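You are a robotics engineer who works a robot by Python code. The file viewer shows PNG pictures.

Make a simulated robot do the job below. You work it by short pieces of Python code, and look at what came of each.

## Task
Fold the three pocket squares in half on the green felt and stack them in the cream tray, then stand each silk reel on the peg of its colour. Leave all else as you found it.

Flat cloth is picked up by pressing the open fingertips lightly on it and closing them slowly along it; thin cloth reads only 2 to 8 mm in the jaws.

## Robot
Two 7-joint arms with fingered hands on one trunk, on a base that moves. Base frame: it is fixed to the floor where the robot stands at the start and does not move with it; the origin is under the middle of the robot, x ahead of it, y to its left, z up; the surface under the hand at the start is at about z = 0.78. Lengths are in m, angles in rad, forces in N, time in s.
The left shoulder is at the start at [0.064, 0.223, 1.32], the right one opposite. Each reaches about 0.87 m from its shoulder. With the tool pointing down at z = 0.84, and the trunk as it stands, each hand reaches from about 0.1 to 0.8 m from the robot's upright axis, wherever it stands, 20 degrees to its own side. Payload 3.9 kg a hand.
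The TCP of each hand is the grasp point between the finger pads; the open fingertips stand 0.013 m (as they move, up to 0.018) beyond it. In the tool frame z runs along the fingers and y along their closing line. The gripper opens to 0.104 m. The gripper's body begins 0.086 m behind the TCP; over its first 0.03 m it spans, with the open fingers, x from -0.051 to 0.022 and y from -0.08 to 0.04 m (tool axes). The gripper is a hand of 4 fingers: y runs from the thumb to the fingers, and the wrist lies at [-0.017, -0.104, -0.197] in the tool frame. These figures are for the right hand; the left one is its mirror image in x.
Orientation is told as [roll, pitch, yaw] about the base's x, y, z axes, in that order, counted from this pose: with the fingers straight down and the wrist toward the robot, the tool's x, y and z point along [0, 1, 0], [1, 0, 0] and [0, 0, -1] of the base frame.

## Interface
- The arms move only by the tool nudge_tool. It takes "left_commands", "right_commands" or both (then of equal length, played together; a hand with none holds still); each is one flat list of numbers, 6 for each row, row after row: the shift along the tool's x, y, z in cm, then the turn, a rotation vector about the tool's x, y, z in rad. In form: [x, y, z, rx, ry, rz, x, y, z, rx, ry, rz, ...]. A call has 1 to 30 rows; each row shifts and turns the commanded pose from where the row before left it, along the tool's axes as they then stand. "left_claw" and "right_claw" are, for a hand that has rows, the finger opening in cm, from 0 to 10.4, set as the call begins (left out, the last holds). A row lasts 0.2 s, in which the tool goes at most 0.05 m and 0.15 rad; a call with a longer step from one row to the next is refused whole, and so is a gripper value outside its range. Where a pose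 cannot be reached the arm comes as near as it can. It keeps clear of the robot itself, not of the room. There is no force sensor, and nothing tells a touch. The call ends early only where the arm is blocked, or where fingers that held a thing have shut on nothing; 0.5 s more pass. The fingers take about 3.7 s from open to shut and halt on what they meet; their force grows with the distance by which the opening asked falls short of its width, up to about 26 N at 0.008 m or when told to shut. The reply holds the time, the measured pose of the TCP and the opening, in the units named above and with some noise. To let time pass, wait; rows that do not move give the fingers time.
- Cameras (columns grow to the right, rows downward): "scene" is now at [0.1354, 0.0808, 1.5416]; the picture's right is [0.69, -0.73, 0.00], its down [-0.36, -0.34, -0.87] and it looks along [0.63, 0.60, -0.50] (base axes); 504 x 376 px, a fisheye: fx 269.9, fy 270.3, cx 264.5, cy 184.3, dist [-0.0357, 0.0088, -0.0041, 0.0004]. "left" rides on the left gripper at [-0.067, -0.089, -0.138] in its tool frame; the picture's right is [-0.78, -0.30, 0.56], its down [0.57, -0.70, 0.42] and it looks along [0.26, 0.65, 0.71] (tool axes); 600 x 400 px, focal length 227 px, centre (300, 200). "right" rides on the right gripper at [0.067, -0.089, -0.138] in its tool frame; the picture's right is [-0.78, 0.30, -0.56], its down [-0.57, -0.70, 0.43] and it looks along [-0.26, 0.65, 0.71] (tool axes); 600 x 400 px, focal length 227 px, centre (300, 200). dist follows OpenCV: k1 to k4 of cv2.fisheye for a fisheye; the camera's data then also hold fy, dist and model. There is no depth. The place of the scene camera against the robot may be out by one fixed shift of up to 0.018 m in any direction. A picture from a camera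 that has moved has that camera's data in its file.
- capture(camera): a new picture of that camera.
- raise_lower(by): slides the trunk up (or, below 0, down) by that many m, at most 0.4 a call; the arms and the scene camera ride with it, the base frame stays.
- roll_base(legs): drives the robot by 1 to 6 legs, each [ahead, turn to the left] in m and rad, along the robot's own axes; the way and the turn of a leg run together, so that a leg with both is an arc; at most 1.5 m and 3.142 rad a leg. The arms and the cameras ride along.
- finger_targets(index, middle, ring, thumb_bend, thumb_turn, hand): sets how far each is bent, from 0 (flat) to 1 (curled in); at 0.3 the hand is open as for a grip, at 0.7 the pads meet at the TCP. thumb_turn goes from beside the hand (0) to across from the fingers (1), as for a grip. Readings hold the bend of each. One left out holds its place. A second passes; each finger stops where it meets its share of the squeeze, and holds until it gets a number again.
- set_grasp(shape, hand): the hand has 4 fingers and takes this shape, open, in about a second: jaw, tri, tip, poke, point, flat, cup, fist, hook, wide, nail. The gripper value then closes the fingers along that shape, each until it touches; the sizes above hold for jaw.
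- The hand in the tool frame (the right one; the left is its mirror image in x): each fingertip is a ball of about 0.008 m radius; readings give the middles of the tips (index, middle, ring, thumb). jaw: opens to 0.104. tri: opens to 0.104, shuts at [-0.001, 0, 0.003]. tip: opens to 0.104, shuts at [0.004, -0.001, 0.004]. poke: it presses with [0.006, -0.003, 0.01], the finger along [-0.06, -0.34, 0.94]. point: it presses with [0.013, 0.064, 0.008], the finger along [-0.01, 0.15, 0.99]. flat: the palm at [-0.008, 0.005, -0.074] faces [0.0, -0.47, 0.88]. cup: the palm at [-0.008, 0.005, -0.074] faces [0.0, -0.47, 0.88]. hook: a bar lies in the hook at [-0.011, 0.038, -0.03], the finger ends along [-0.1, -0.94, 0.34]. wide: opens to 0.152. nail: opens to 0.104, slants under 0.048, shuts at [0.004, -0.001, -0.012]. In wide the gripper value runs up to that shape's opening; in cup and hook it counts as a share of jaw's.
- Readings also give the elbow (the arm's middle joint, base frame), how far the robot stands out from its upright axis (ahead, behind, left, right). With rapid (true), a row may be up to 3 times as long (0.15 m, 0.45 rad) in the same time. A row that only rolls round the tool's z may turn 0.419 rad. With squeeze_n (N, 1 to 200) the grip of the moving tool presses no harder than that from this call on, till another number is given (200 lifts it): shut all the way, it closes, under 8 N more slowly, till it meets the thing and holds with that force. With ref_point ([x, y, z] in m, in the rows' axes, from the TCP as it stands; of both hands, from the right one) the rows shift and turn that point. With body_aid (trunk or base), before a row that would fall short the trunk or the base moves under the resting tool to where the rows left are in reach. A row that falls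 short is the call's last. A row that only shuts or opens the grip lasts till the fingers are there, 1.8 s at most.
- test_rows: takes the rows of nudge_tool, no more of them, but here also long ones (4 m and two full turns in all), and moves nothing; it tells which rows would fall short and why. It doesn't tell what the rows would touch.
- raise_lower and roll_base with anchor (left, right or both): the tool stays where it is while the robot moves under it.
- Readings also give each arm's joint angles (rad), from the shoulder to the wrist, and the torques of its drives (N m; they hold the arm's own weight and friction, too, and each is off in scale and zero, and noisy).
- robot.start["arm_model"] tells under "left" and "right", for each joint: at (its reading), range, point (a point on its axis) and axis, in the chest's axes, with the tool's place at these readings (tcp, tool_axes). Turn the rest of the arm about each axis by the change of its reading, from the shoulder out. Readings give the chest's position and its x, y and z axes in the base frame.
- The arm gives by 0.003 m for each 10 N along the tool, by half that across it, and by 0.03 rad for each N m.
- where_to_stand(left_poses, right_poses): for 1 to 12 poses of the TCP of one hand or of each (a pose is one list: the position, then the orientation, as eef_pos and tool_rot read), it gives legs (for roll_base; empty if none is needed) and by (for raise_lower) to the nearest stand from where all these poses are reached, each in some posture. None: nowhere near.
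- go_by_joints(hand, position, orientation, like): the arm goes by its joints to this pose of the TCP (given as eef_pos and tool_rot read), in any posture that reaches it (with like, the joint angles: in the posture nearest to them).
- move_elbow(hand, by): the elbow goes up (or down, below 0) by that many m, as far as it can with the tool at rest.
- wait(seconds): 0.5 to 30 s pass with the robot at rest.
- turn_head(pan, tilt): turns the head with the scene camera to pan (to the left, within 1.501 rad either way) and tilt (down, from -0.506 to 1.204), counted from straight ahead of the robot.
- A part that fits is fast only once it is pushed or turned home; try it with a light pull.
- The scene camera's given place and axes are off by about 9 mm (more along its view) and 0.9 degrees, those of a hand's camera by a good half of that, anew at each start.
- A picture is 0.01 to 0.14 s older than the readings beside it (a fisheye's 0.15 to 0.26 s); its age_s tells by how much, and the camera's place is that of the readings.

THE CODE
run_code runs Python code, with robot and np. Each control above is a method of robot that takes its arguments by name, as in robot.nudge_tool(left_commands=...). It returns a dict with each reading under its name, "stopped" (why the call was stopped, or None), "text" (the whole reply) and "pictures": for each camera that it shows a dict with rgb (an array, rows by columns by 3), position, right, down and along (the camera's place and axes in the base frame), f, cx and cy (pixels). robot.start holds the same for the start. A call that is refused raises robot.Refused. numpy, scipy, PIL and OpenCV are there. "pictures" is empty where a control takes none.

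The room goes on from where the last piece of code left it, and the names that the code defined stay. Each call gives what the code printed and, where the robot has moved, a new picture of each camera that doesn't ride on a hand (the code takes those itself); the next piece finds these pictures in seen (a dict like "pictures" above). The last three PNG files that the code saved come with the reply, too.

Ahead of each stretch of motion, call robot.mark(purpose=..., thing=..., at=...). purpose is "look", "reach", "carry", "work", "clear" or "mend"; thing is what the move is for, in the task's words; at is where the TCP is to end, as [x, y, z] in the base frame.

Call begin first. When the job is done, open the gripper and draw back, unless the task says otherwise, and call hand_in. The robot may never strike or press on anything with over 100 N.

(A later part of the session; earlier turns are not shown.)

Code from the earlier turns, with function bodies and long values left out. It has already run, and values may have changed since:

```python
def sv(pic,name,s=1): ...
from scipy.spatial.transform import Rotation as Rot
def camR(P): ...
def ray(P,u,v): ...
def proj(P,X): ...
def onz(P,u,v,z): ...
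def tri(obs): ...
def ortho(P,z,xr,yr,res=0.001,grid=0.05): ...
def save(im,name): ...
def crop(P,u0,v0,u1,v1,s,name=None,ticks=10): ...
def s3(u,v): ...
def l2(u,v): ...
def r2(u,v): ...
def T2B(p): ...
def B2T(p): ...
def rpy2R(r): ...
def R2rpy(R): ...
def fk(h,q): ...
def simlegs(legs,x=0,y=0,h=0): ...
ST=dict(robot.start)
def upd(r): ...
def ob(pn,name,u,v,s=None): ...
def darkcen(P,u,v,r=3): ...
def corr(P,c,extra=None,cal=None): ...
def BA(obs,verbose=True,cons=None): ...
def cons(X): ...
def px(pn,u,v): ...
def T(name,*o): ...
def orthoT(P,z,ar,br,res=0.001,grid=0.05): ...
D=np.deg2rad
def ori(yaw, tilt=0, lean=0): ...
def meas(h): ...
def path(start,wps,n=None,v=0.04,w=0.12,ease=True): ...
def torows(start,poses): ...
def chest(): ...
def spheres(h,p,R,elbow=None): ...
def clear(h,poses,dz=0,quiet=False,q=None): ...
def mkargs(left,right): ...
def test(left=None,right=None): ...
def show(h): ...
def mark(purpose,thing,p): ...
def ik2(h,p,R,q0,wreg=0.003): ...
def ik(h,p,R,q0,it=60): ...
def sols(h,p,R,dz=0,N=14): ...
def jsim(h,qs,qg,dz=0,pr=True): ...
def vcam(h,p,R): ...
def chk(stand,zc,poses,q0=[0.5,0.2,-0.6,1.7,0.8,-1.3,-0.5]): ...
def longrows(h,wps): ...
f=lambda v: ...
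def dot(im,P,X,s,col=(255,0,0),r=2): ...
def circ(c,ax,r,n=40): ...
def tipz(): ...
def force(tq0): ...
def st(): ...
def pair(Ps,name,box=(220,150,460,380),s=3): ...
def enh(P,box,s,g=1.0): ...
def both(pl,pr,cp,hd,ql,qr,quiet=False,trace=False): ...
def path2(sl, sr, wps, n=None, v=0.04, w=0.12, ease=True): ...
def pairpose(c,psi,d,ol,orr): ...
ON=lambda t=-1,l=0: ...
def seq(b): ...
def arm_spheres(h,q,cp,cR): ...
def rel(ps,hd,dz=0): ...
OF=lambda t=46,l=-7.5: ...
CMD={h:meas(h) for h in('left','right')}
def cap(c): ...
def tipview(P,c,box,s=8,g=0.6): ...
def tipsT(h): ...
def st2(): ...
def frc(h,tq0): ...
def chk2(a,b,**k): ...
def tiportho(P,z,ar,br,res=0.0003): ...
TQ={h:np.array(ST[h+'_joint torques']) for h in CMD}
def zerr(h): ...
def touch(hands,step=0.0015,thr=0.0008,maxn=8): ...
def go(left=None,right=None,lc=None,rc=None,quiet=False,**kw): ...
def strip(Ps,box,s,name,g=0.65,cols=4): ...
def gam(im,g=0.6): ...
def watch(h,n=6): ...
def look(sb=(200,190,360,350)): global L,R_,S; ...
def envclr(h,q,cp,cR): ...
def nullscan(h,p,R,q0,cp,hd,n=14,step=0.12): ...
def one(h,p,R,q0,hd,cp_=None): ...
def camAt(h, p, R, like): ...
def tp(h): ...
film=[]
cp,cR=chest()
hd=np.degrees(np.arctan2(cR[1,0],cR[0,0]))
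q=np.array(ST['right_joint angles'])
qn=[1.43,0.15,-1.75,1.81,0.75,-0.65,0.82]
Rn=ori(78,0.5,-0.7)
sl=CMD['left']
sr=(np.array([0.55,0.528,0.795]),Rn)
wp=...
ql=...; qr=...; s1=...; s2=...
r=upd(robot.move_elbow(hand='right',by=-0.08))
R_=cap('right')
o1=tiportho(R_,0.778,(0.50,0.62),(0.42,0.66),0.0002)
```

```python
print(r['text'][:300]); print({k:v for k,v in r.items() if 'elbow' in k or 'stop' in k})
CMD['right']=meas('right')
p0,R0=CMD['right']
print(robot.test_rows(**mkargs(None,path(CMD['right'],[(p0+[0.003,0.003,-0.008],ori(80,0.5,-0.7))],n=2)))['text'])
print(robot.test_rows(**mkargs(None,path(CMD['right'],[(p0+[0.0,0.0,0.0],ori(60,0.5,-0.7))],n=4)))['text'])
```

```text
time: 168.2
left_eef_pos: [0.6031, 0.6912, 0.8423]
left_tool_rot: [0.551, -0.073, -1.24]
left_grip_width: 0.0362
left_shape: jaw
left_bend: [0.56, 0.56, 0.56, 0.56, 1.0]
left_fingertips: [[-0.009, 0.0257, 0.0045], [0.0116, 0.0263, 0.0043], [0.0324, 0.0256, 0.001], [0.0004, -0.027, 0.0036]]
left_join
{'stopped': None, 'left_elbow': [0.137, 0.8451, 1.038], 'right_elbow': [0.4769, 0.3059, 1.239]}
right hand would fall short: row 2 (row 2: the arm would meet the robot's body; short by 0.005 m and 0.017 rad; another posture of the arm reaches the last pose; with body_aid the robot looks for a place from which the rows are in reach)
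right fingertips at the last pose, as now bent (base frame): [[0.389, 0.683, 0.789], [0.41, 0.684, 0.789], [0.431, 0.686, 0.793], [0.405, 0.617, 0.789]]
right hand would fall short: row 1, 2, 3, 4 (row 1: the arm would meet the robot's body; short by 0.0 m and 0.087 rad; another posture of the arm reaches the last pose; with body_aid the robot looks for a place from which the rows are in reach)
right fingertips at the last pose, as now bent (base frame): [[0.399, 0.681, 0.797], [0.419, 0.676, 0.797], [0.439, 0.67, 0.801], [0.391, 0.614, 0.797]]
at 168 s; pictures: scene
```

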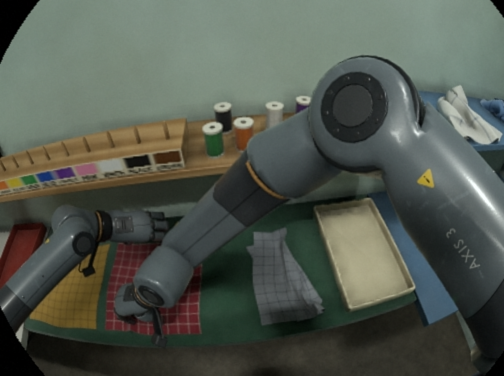

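```python
r=upd(robot.roll_base(legs=[[0,0.21]],anchor='both'))
for h in('left','right'): show(h)
cp,cR=chest(); hd=np.degrees(np.arctan2(cR[1,0],cR[0,0])); print(cp,hd)
print(ST['right_joint angles'],B2T(ST['right_elbow']),ST['left_joint angles'])
CMD={h:meas(h) for h in('left','right')}
q=np.array(ST['right_joint angles'])
for o in nullscan('right',[0.55,0.528,0.795],ori(78,0.5,-0.7),q,cp,hd,n=10,step=0.25): print(o)
```

```text
left t 170.8 pos [0.7579 0.518  0.842 ] err [0.0009 0.001  0.002 ] rot [ 0.    -0.002  0.004] w 0.0362 tq [10.69, 5.66, 6.54, 3.79, -0.61, 0.74, 0.1]
right t 170.8 pos [0.5491 0.5266 0.8007] err [-0.0009  0.0013  0.0004] rot [-0.005  0.002 -0.003] w 0.0488 tq [14.39, 7.19, 4.34, -3.33, 0.53, -0.6, -0.04]
[0.2181 0.3061 1.1492] 3.0635252899637835
[2.08, 0.133, -2.251, 1.71, -0.648, -0.117, 2.88] [0.5663 0.214  1.2729] [0.208, 1.026, -0.41, 2.105, 1.281, -0.845, -1.075]
(-9, array([0.569, 0.213, 1.267]), (0.085, 'fore', 'shelf'), array([ 2.06,  0.13, -2.27,  1.77, -0.32, -0.22,  2.59]), 0.0002)
(-8, array([0.569, 0.213, 1.267]), (0.085, 'fore', 'shelf'), array([ 2.06,  0.13, -2.27,  1.77, -0.32, -0.22,  2.59]), 0.0002)
(-7, array([0.568, 0.213, 1.267]), (0.085, 'fore', 'shelf'), array([ 2.06,  0.13, -2.27,  1.77, -0.32, -0.22,  2.59]), 0.0002)
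(-6, array([0.568, 0.214, 1.267]), (0.085, 'fore', 'shelf'), array([ 2.06,  0.13, -2.27,  1.77, -0.33, -0.22,  2.59]), 0.0002)
(-5, array([0.568, 0.214, 1.267]), (0.085, 'fore', 'shelf'), array([ 2.06,  0.13, -2.27,  1.77, -0.33, -0.22,  2.6 ]), 0.0002)
(-4, array([0.568, 0.214, 1.267]), (0.085, 'fore', 'shelf'), array([ 2.06,  0.12, -2.27,  1.77, -0.34, -0.22,  2.61]), 0.0002)
(-3, array([0.567, 0.215, 1.268]), (0.085, 'fore', 'shelf'), array([ 2.07,  0.12, -2.27,  1.77, -0.34, -0.22,  2.62]), 0.0002)
(-2, array([0.567, 0.215, 1.268]), (0.084, 'fore', 'shelf'), array([ 2.07,  0.12, -2.28,  1.77, -0.35, -0.22,  2.63]), 0.0002)
(-1, array([0.566, 0.216, 1.269]), (0.084, 'fore', 'shelf'), array([ 2.07,  0.12, -2.28,  1.76, -0.37, -0.22,  2.65]), 0.0002)
(0, array([0.565, 0.217, 1.27 ]), (0.084, 'fore', 'shelf'), array([ 2.08,  0.11, -2.28,  1.76, -0.38, -0.22,  2.67]), 0.0002)
(1, array([0.577, 0.201, 1.257]), (0.089, 'fore', 'shelf'), array([ 2.01,  0.16, -2.25,  1.81, -0.15, -0.25,  2.36]), 0.0001)
(2, array([0.585, 0.188, 1.246]), (0.091, 'fore', 'shelf'), array([ 1.95,  0.2 , -2.21,  1.84,  0.02, -0.29,  2.13]), 0.0)
(3, array([0.593, 0.174, 1.232]), (0.093, 'fore', 'shelf'), array([ 1.88,  0.24, -2.16,  1.87,  0.17, -0.34,  1.91]), 0.0)
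(4, array([0.6  , 0.157, 1.213]), (0.091, 'fore', 'shelf'), array([ 1.8 ,  0.27, -2.1 ,  1.9 ,  0.3 , -0.39,  1.69]), 0.0)
(5, array([0.606, 0.139, 1.189]), (0.086, 'fore', 'shelf'), array([ 1.7 ,  0.31, -2.03,  1.93,  0.42, -0.47,  1.48]), 0.0)
(6, array([0.609, 0.121, 1.159]), (0.077, 'fore', 'shelf'), array([ 1.59,  0.35, -1.94,  1.94,  0.51, -0.55,  1.28]), 0.0)
(7, array([0.607, 0.103, 1.126]), (0.063, 'fore', 'shelf'), array([ 1.46,  0.38, -1.84,  1.95,  0.57, -0.64,  1.11]), 0.0)
(8, array([0.601, 0.089, 1.091]), (0.056, 'fore', 'shelf'), array([ 1.33,  0.39, -1.74,  1.96,  0.6 , -0.73,  0.95]), 0.0)
(9, array([0.588, 0.078, 1.053]), (0.066, 'fore', 'shelf'), array([ 1.18,  0.39, -1.64,  1.96,  0.61, -0.83,  0.81]), 0.0)
at 171 s; pictures: scene
```

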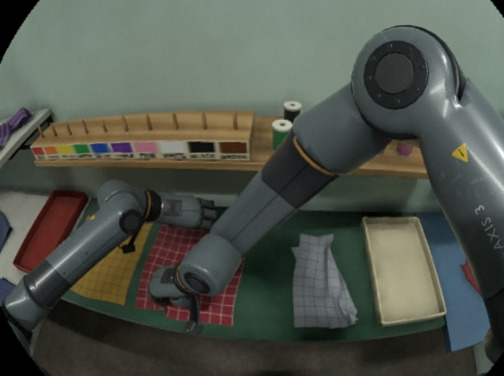

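```python
r=upd(robot.move_elbow(hand='right',by=-0.07)); print(ST['right_joint angles'],B2T(ST['right_elbow'])); show('right')
R_=cap('right'); o1=tiportho(R_,0.778,(0.50,0.62),(0.42,0.66),0.0002); save(gam(o1,0.7),'o.png')
print(tipsT('right')); print(Rot.from_matrix(meas('right')[1]@ori(78,0.5,-0.7).T).as_rotvec(degrees=True))
```

```text
[1.766, 0.316, -2.046, 1.929, 0.469, -0.387, 1.442] [0.6038 0.1444 1.2061]
right t 172.6 pos [0.5492 0.5263 0.8009] err [ 0.0001 -0.0003  0.0002] rot [ 0.003 -0.    -0.   ] w 0.0492 tq [14.86, 5.63, 7.46, -0.91, -0.59, 0.08, -0.04]
[[0.5437 0.5598 0.7969]
 [0.5645 0.5574 0.7972]
 [0.5858 0.5543 0.8007]
 [0.5439 0.4925 0.7987]]
[-0.9049  0.3956  3.5849]
at 173 s; pictures: scene, o.png
```

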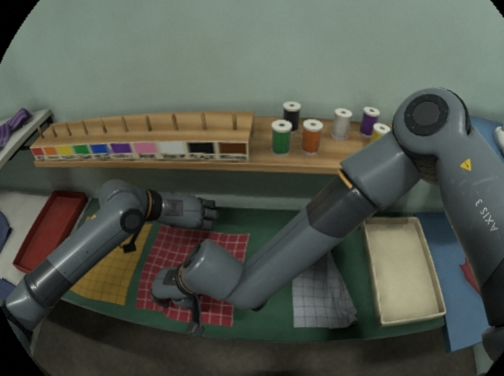

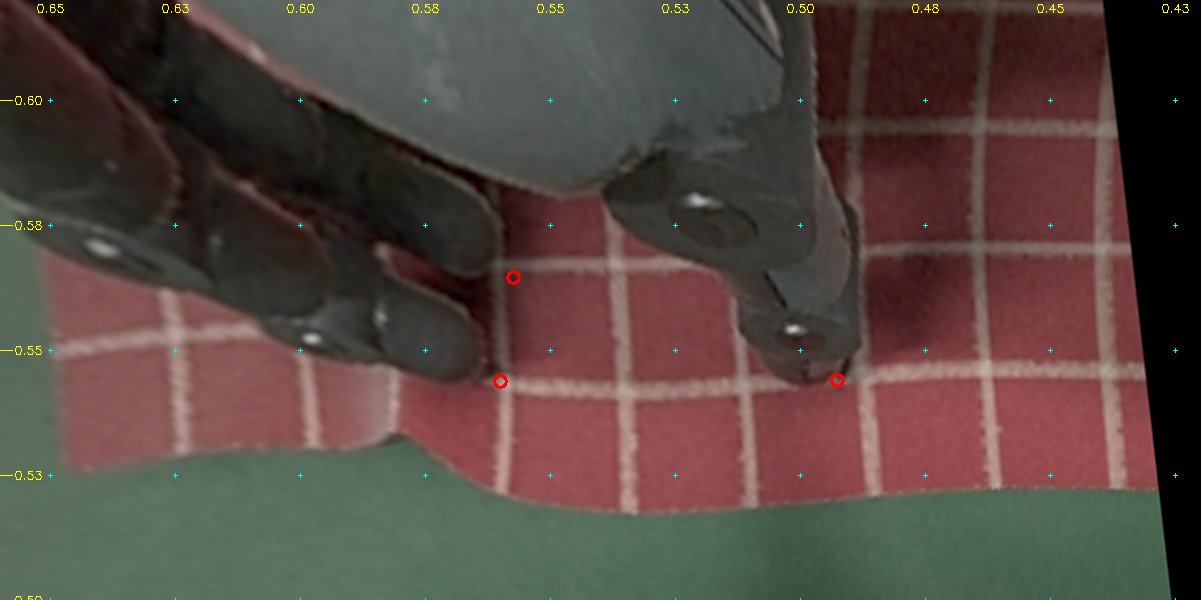

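```python
mark('reach','red pocket square',[0.5485,0.535,0.792])
Rn=ori(79.5,0.5,-0.7)
go(None,path(CMD['right'],[([0.5485,0.535,0.7985],Rn)],n=2),quiet=True); TQ['right']=np.array(ST['right_joint torques']); tp('right')
for i in range(6):
    go(None,[(CMD['right'][0]-[0,0,0.0015],Rn)],quiet=True); print('cmd',CMD['right'][0][2].round(4),end=' '); tp('right')
    if frc('right',TQ['right'])[2]>4.5: break
R_=cap('right'); o1=tiportho(R_,0.778,(0.50,0.62),(0.42,0.66),0.0002); save(gam(o1,0.7),'o.png')
print(ST['right_joint torques'],TQ['right'])
```

```text
173.4 w 0.0492 [[0.0324, 0.0039], [0.033, 0.0036], [-0.0342, 0.0023]] z [0.795  0.7954 0.7957] F [0. 0. 0.] p [0.5484 0.535  0.7985]
cmd 0.797 173.9 w 0.0492 [[0.0324, 0.0039], [0.033, 0.0036], [-0.0342, 0.0023]] z [0.7938 0.7942 0.7945] F [0.1 1.1 0.3] p [0.5483 0.5346 0.7973]
cmd 0.7955 174.5 w 0.0494 [[0.0324, 0.0039], [0.033, 0.0036], [-0.0342, 0.0023]] z [0.7927 0.7931 0.7934] F [0.3 0.4 1.3] p [0.5486 0.5344 0.7962]
cmd 0.794 174.9 w 0.0494 [[0.0324, 0.0039], [0.033, 0.0036], [-0.0342, 0.0023]] z [0.7925 0.7929 0.7932] F [ 0.3 -1.6  7. ] p [0.5487 0.5345 0.796 ]
[12.59, 3.48, 5.97, -1.28, -0.36, 0.05, -0.15] [14.75  4.61  8.01 -1.48 -0.54  0.11 -0.01]
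at 175 s; pictures: scene, o.png
```

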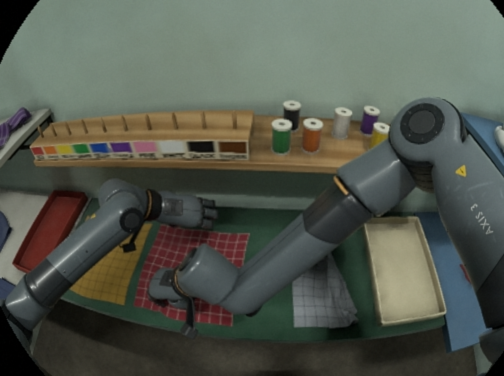

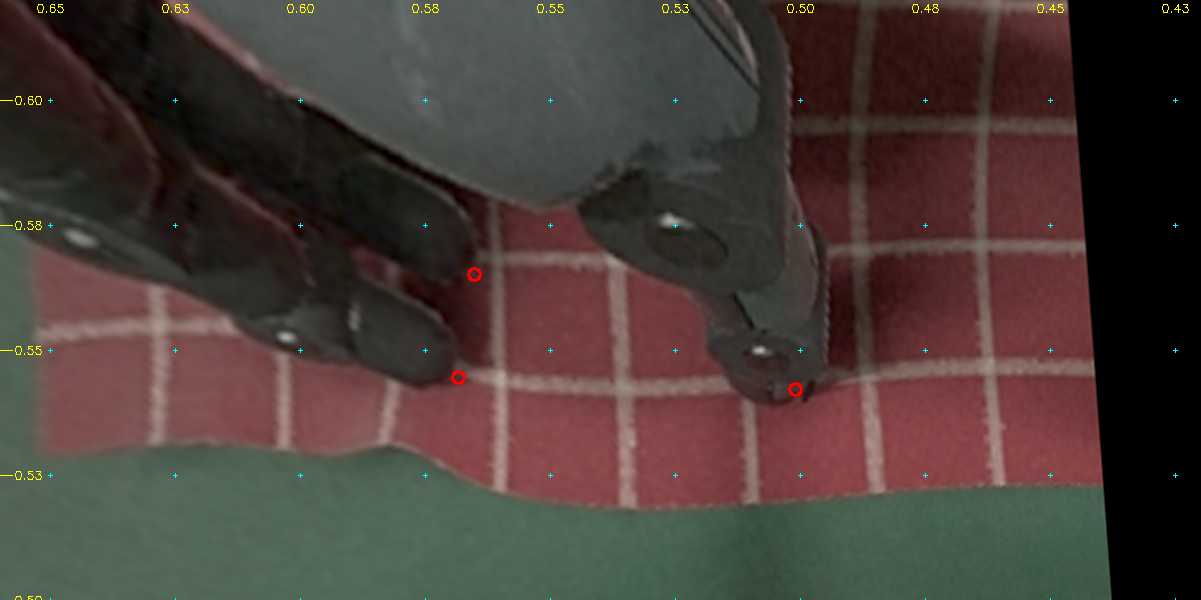

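```python
def ty(h):
    t=np.array(ST[h+'_fingertips']); return (t[0,1]+t[1,1])/2, -t[3,1]
def closeloop(h,p,yaw,tilt,lean,n=7,dl=0.35):
    # close while pressing; lean toward the side that runs free
    sg=1 if h=='right' else -1   # +lean lowers the right hand's fingers
    prev=ty(h); film.append(cap(h))
    for i in range(n):
        pp=np.array(p)+[0.0012*(-1)**i,0,0]
        go(*([None,[(pp,ori(yaw,tilt,lean))]] if h=='right' else [[(pp,ori(yaw,tilt,lean))],None]),quiet=True,**({('rc' if h=='right' else 'lc'):0} if i==0 else {}))
        cur=ty(h); df,dt=prev[0]-cur[0],prev[1]-cur[1]; prev=cur
        print('lean %.2f df %.4f dt %.4f'%(lean,df,dt),end=' '); tp(h); film.append(cap(h))
        if df+dt<0.002 and i>0: break
        if df>dt+0.003: lean+=sg*dl
        elif dt>df+0.003: lean-=sg*dl
    return lean
mark('work','red pocket square',[0.5485,0.535,0.793])
film=[]
ln=closeloop('right',[0.5485,0.535,0.7928],79.5,0.5,-0.7)
strip(film,(230,160,370,320),3,'f.png',g=0.7,cols=4)
```

```text
lean -0.70 df 0.0044 dt 0.0000 175.6 w 0.0442 [[0.0303, 0.004], [0.0262, 0.0039], [-0.0342, 0.0023]] z [0.7924 0.7925 0.7932] F [-0.8 -0.2  8.2] p [0.5489 0.5353 0.796 ]
lean -0.35 df 0.0064 dt 0.0015 176.3 w 0.036 [[0.0288, 0.0036], [0.0149, 0.0046], [-0.0327, 0.0032]] z [0.7931 0.792  0.7926] F [3.2 3.4 6. ] p [0.5488 0.536  0.7963]
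lean 0.00 df 0.0053 dt 0.0000 177.0 w 0.0276 [[0.0281, 0.0039], [0.005, 0.0052], [-0.0327, 0.0032]] z [0.793  0.7915 0.7927] F [-0.1  3.3  6.6] p [0.549  0.5363 0.7965]
STOPPED stopped in row 1 (right hand): the held thing left the tool; the commanded pose is now the measured one
lean 0.35 df 0.0127 dt 0.0287 178.4 w 0.0 [[0.008, 0.0045], [-0.0003, 0.0036], [-0.004, 0.0033]] z [0.7918 0.7929 0.7931] F [0.7 2.5 4.6] p [0.5476 0.535  0.7964]
lean 0.00 df 0.0011 dt 0.0034 179.1 w 0.0 [[0.0058, 0.0051], [-0.0003, 0.0036], [-0.0006, 0.0044]] z [0.7916 0.7932 0.7923] F [-1.6  3.   9.8] p [0.5477 0.5363 0.7967]
lean 0.00 df 0.0000 dt -0.0001 179.8 w 0.0 [[0.0058, 0.0051], [-0.0003, 0.0036], [-0.0007, 0.0034]] z [0.7917 0.7933 0.7934] F [ 1.8  2.8 10.2] p [0.5475 0.5359 0.7968]
at 180 s; pictures: scene, f.png
```

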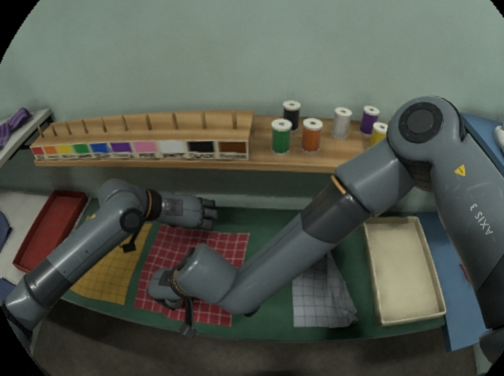

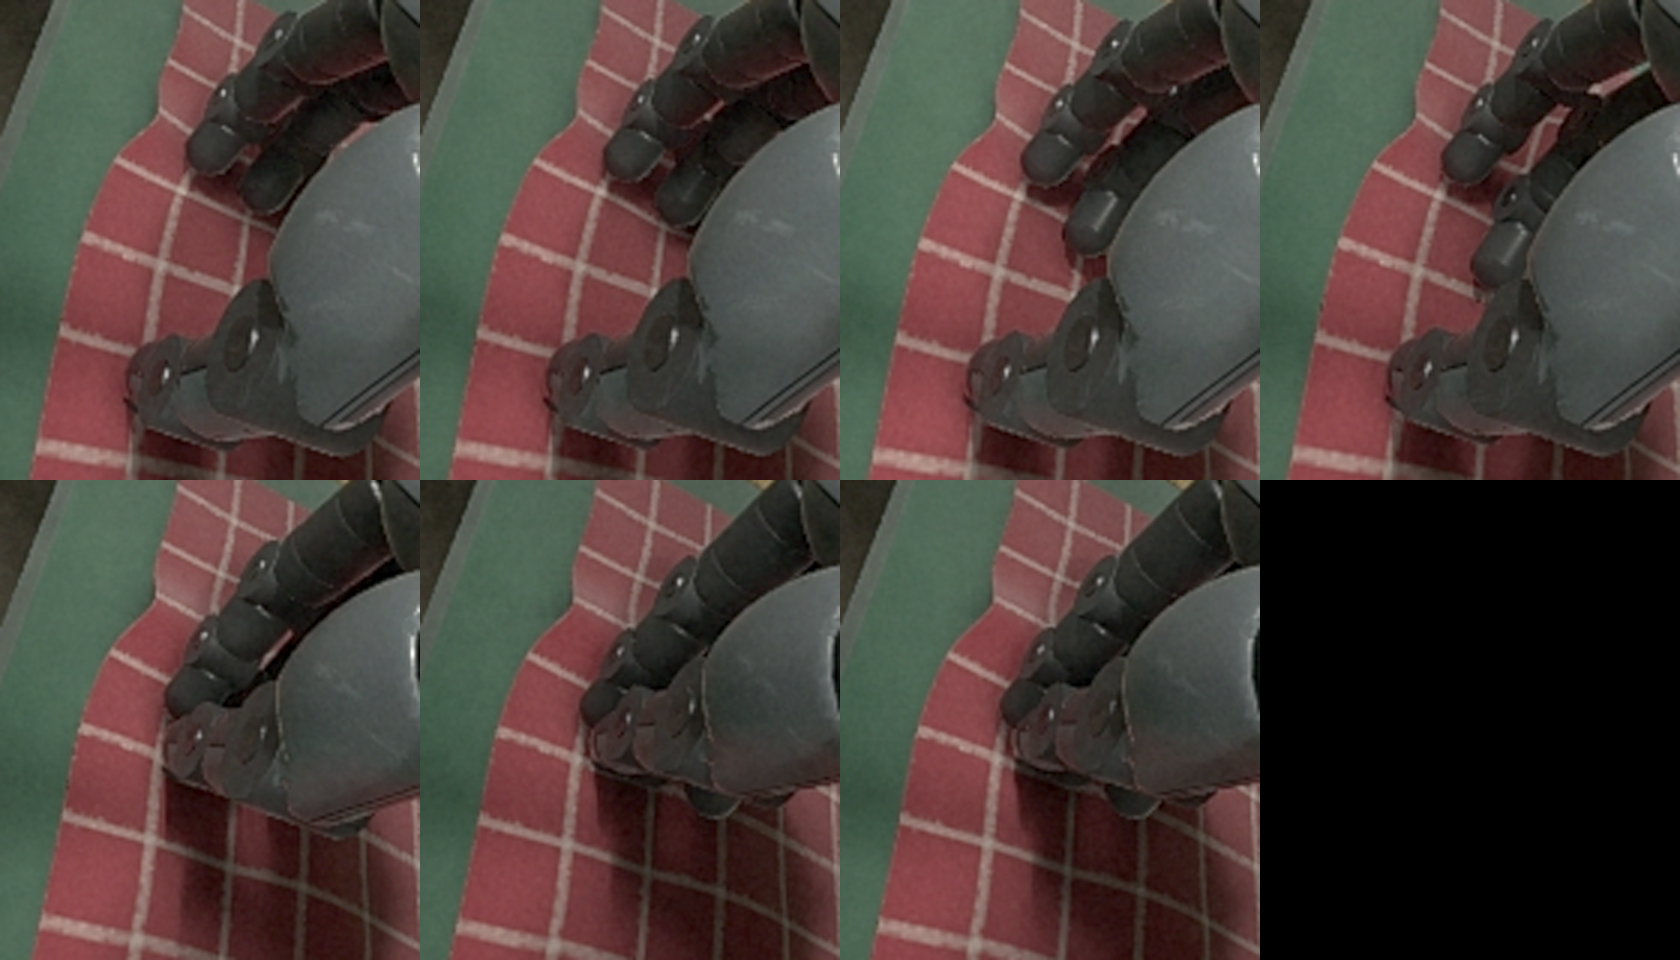

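```python
mark('mend','red pocket square',[0.548,0.514,0.793])
Rn=ori(84,-0.7,-0.5)
p0=CMD['right'][0]
go(None,[(np.array([p0[0],p0[1],0.803]),CMD['right'][1])],quiet=True)
ps=path(CMD['right'],[([0.549,0.514,0.803],Rn)],n=14)+path((np.array([0.549,0.514,0.803]),Rn),[([0.549,0.514,0.7985],Rn)],n=3)
go(None,ps,rc=9.4,quiet=True); TQ['right']=np.array(ST['right_joint torques']); tp('right')
R_=cap('right'); o1=tiportho(R_,0.778,(0.50,0.62),(0.42,0.66),0.0002); save(gam(o1,0.7),'o.png')
print(ST['right_bend'],ST['right_joint angles'])
```

```text
184.3 w 0.0908 [[0.0541, 0.0044], [0.0556, 0.0037], [-0.0555, 0.0019]] z [0.7924 0.7929 0.7942] F [0. 0. 0.] p [0.5494 0.5138 0.7964]
[0.34, 0.34, 0.33, 0.36, 0.98] [1.731, 0.36, -2.056, 1.944, 0.44, -0.347, 1.389]
at 184 s; pictures: scene, o.png
```

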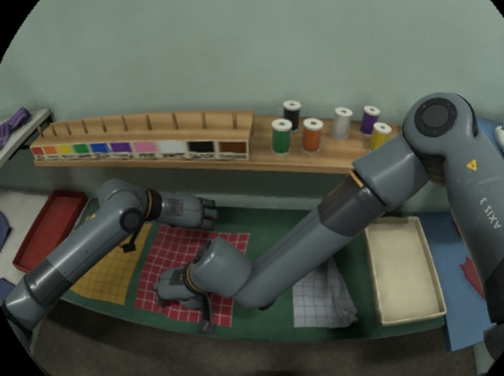

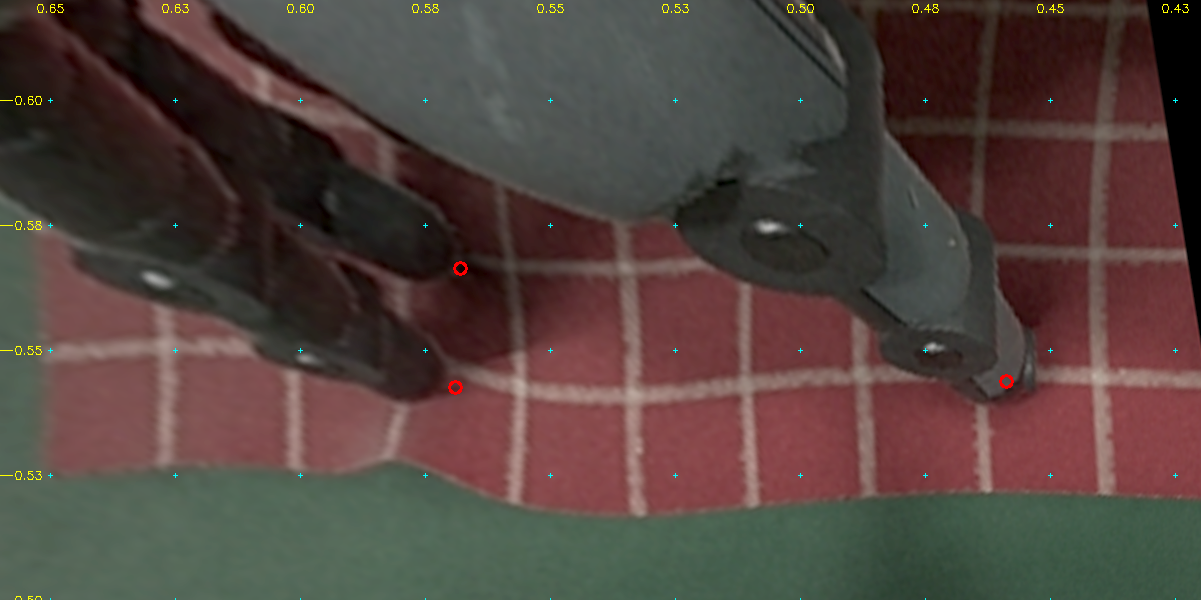

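```python
mark('work','red pocket square',[0.549,0.514,0.793])
Rn=ori(84,-1,-1.4)
go(None,[(np.array([0.549,0.513,0.796]),Rn),(np.array([0.549,0.513,0.7935]),Rn)],quiet=True); tp('right')
film=[cap('right')]
for bd in (0.42,0.50):
    upd(robot.finger_targets(index=bd,middle=bd,ring=bd,hand='right')); tp('right'); film.append(cap('right'))
strip(film,(220,150,380,360),3.5,'f.png',g=0.7,cols=3) if False else strip(film,(220,150,380,360),3,'f.png',g=0.7,cols=3)
o1=tiportho(film[-1],0.778,(0.50,0.62),(0.42,0.66),0.0002); save(gam(o1,0.7),'o.png')
```

```text
185.2 w 0.0906 [[0.0541, 0.0044], [0.0556, 0.0037], [-0.0555, 0.0019]] z [0.7924 0.7927 0.7919] F [1.  1.6 4. ] p [0.5494 0.5134 0.7952]
186.4 w 0.0872 [[0.0446, 0.0046], [0.0492, 0.0029], [-0.0555, 0.0019]] z [0.792  0.7933 0.7919] F [0.2 3.2 4.9] p [0.5488 0.5139 0.7952]
187.3 w 0.077 [[0.0345, 0.0047], [0.0389, 0.0048], [-0.0555, 0.0019]] z [0.792  0.7916 0.7919] F [0.4 5.3 4.2] p [0.5489 0.5143 0.7955]
at 187 s; pictures: scene, f.png, o.png
```

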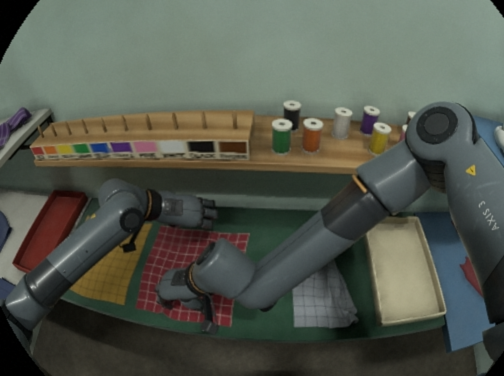

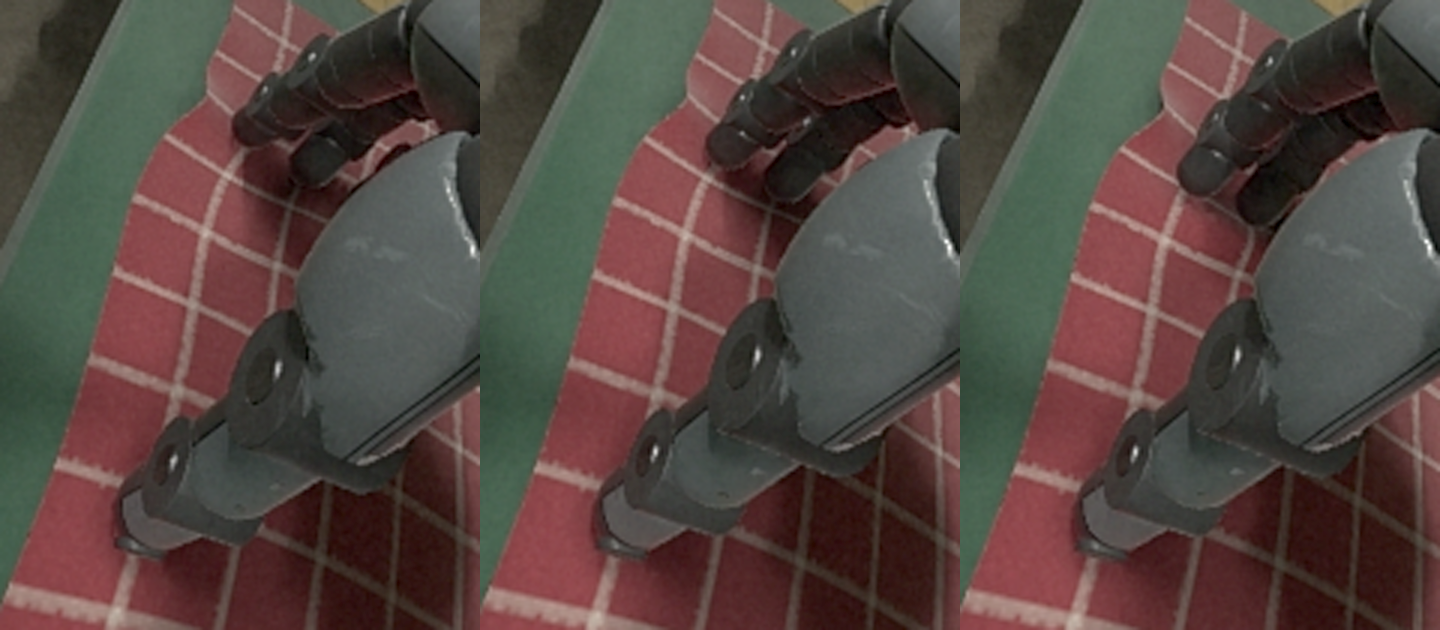

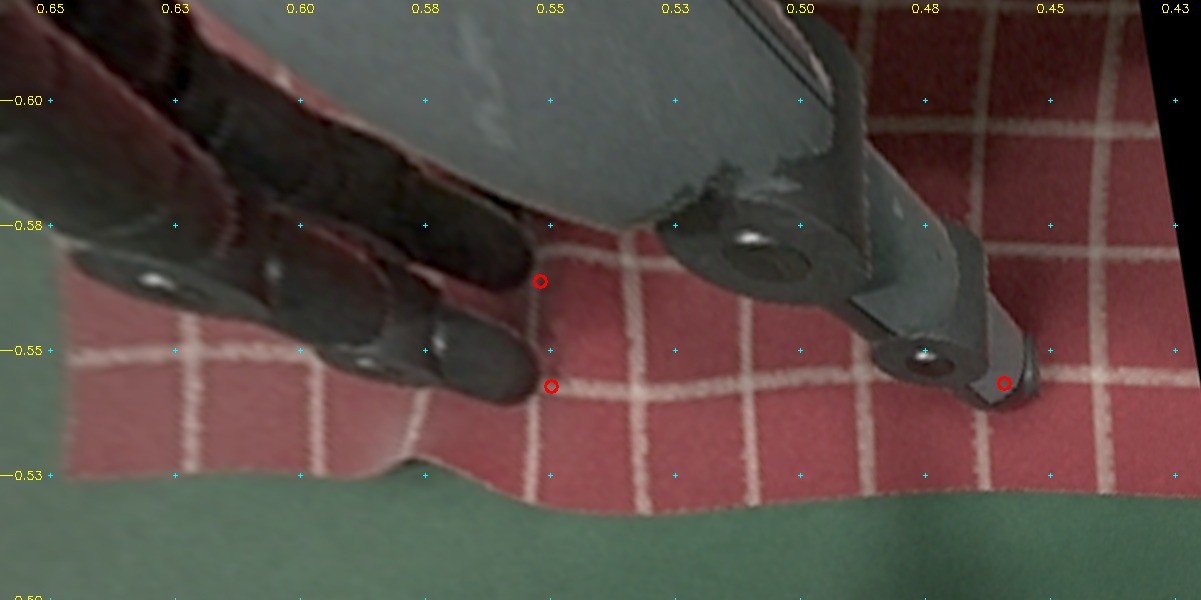

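```python
Rn=ori(84,-1,-1.2)
go(None,[(np.array([0.549,0.513,0.790]),Rn)],quiet=True); tp('right')
film=[cap('right')]
for bd in (0.56,0.62):
    upd(robot.finger_targets(index=bd,middle=bd,ring=bd,hand='right')); tp('right'); film.append(cap('right'))
strip(film,(220,150,380,360),3,'f.png',g=0.7,cols=3)
o1=tiportho(film[-1],0.778,(0.50,0.62),(0.42,0.66),0.0002); save(gam(o1,0.7),'o.png')
```

```text
187.7 w 0.0776 [[0.0345, 0.0047], [0.0375, 0.0028], [-0.0578, 0.0028]] z [0.7917 0.7933 0.7904] F [ 1.   2.2 13.9] p [0.549  0.5151 0.7951]
188.6 w 0.0688 [[0.0262, 0.0043], [0.0359, 0.0043], [-0.0578, 0.0028]] z [0.793  0.7931 0.7909] F [ 1.6  8.  12.4] p [0.5491 0.5167 0.7961]
189.6 w 0.0602 [[0.0174, 0.0042], [0.0359, 0.0043], [-0.0561, 0.0024]] z [0.7933 0.7938 0.7917] F [ 2.2  9.8 12.6] p [0.5493 0.5167 0.7966]
at 190 s; pictures: scene, f.png, o.png
```

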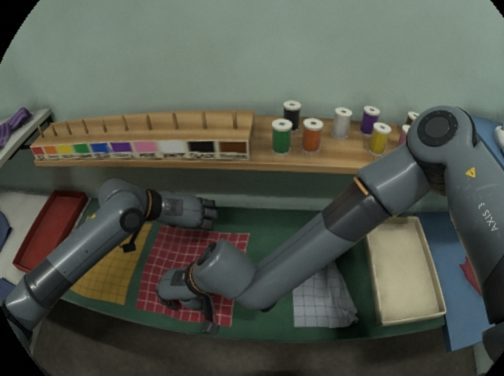

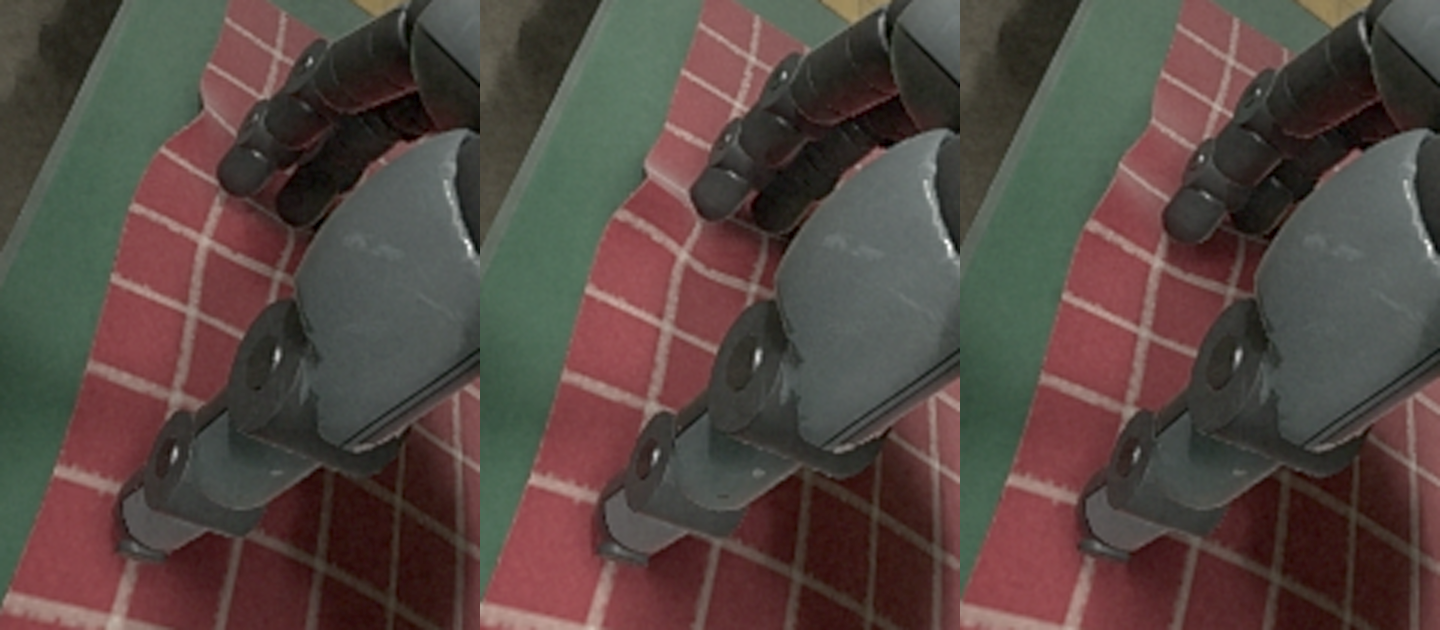

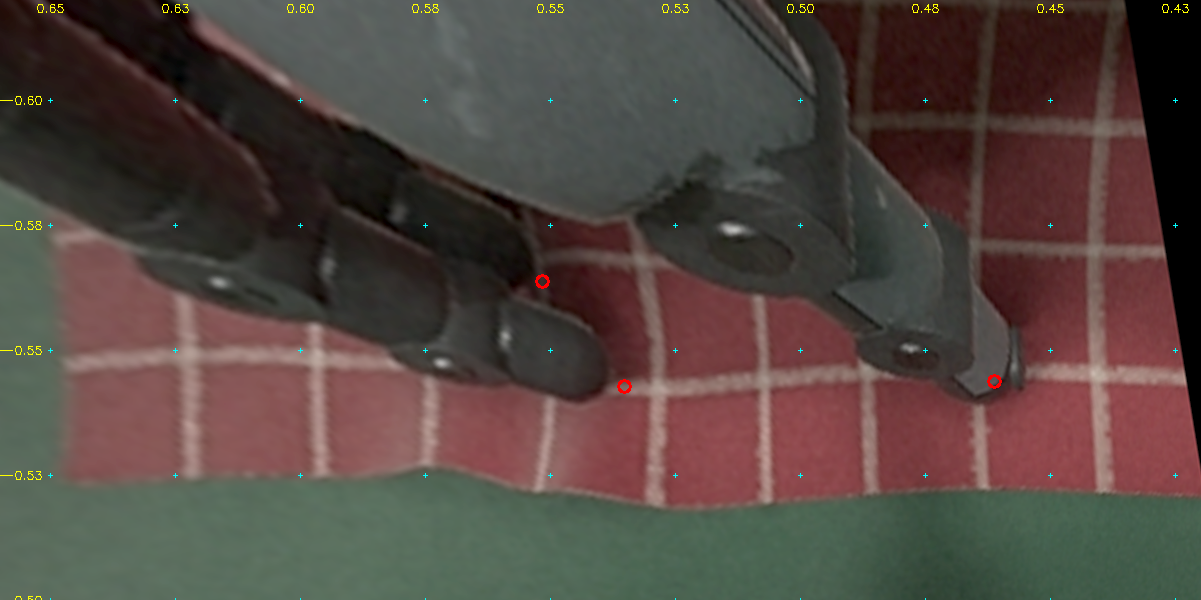

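```python
mark('mend','red pocket square',[0.547,0.52,0.80])
go(None,[(np.array([0.549,0.515,0.805]),Rn)],quiet=True)
upd(robot.set_grasp(shape='tip',hand='right')); print(ST['right_fingertips'],ST['right_bend'],ST['right_grip_width'])
R_=cap('right'); o1=tiportho(R_,0.778,(0.50,0.62),(0.42,0.66),0.0002); save(gam(o1,0.7),'o.png'); sv(R_,'r.png',2)
```

```text
[[0.0115, 0.0542, 0.0038], [-0.0106, -0.0032, -0.041], [-0.03, -0.009, -0.0489], [0.0003, -0.0599, 0.0011]] [0.33, 0.9, 0.92, 0.36, 0.98] 0.0936
at 191 s; pictures: scene, o.png, r.png
```

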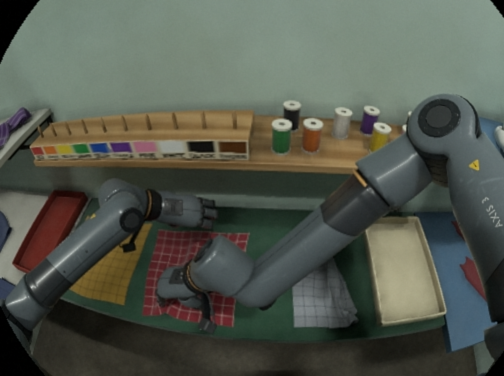

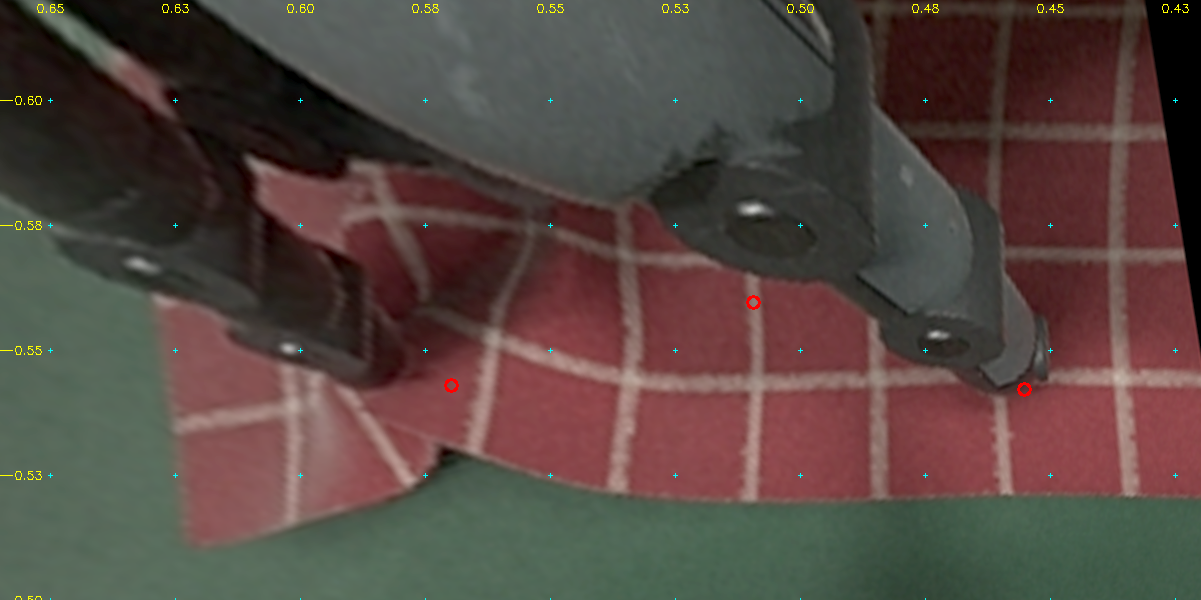

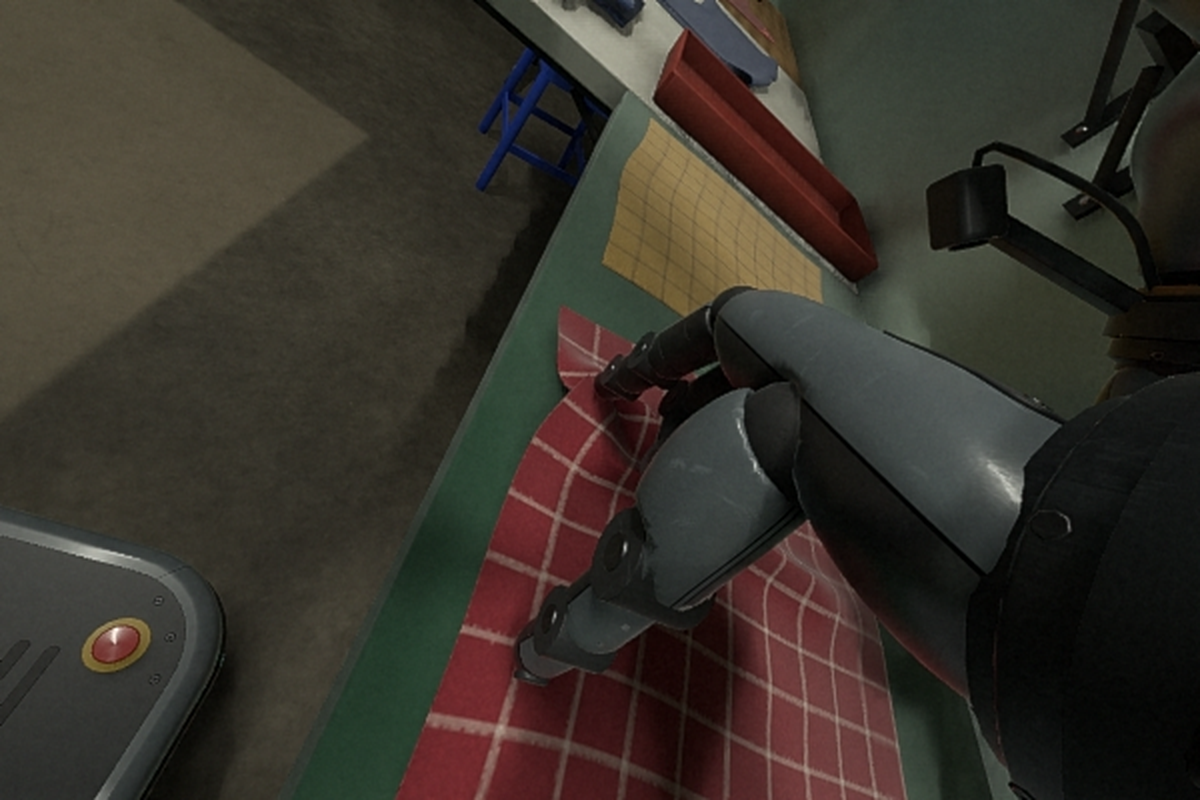

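```python
S=cap('scene'); L=cap('left'); R_=cap('right')
sv(L,'l.png',2)
crop(S,125,215,265,345,7,'s.png')
im=crop(R_,260,140,450,400,5,None); save(gam(im,0.65),'r.png')
```

```text
at 193 s; pictures: l.png, s.png, r.png
```

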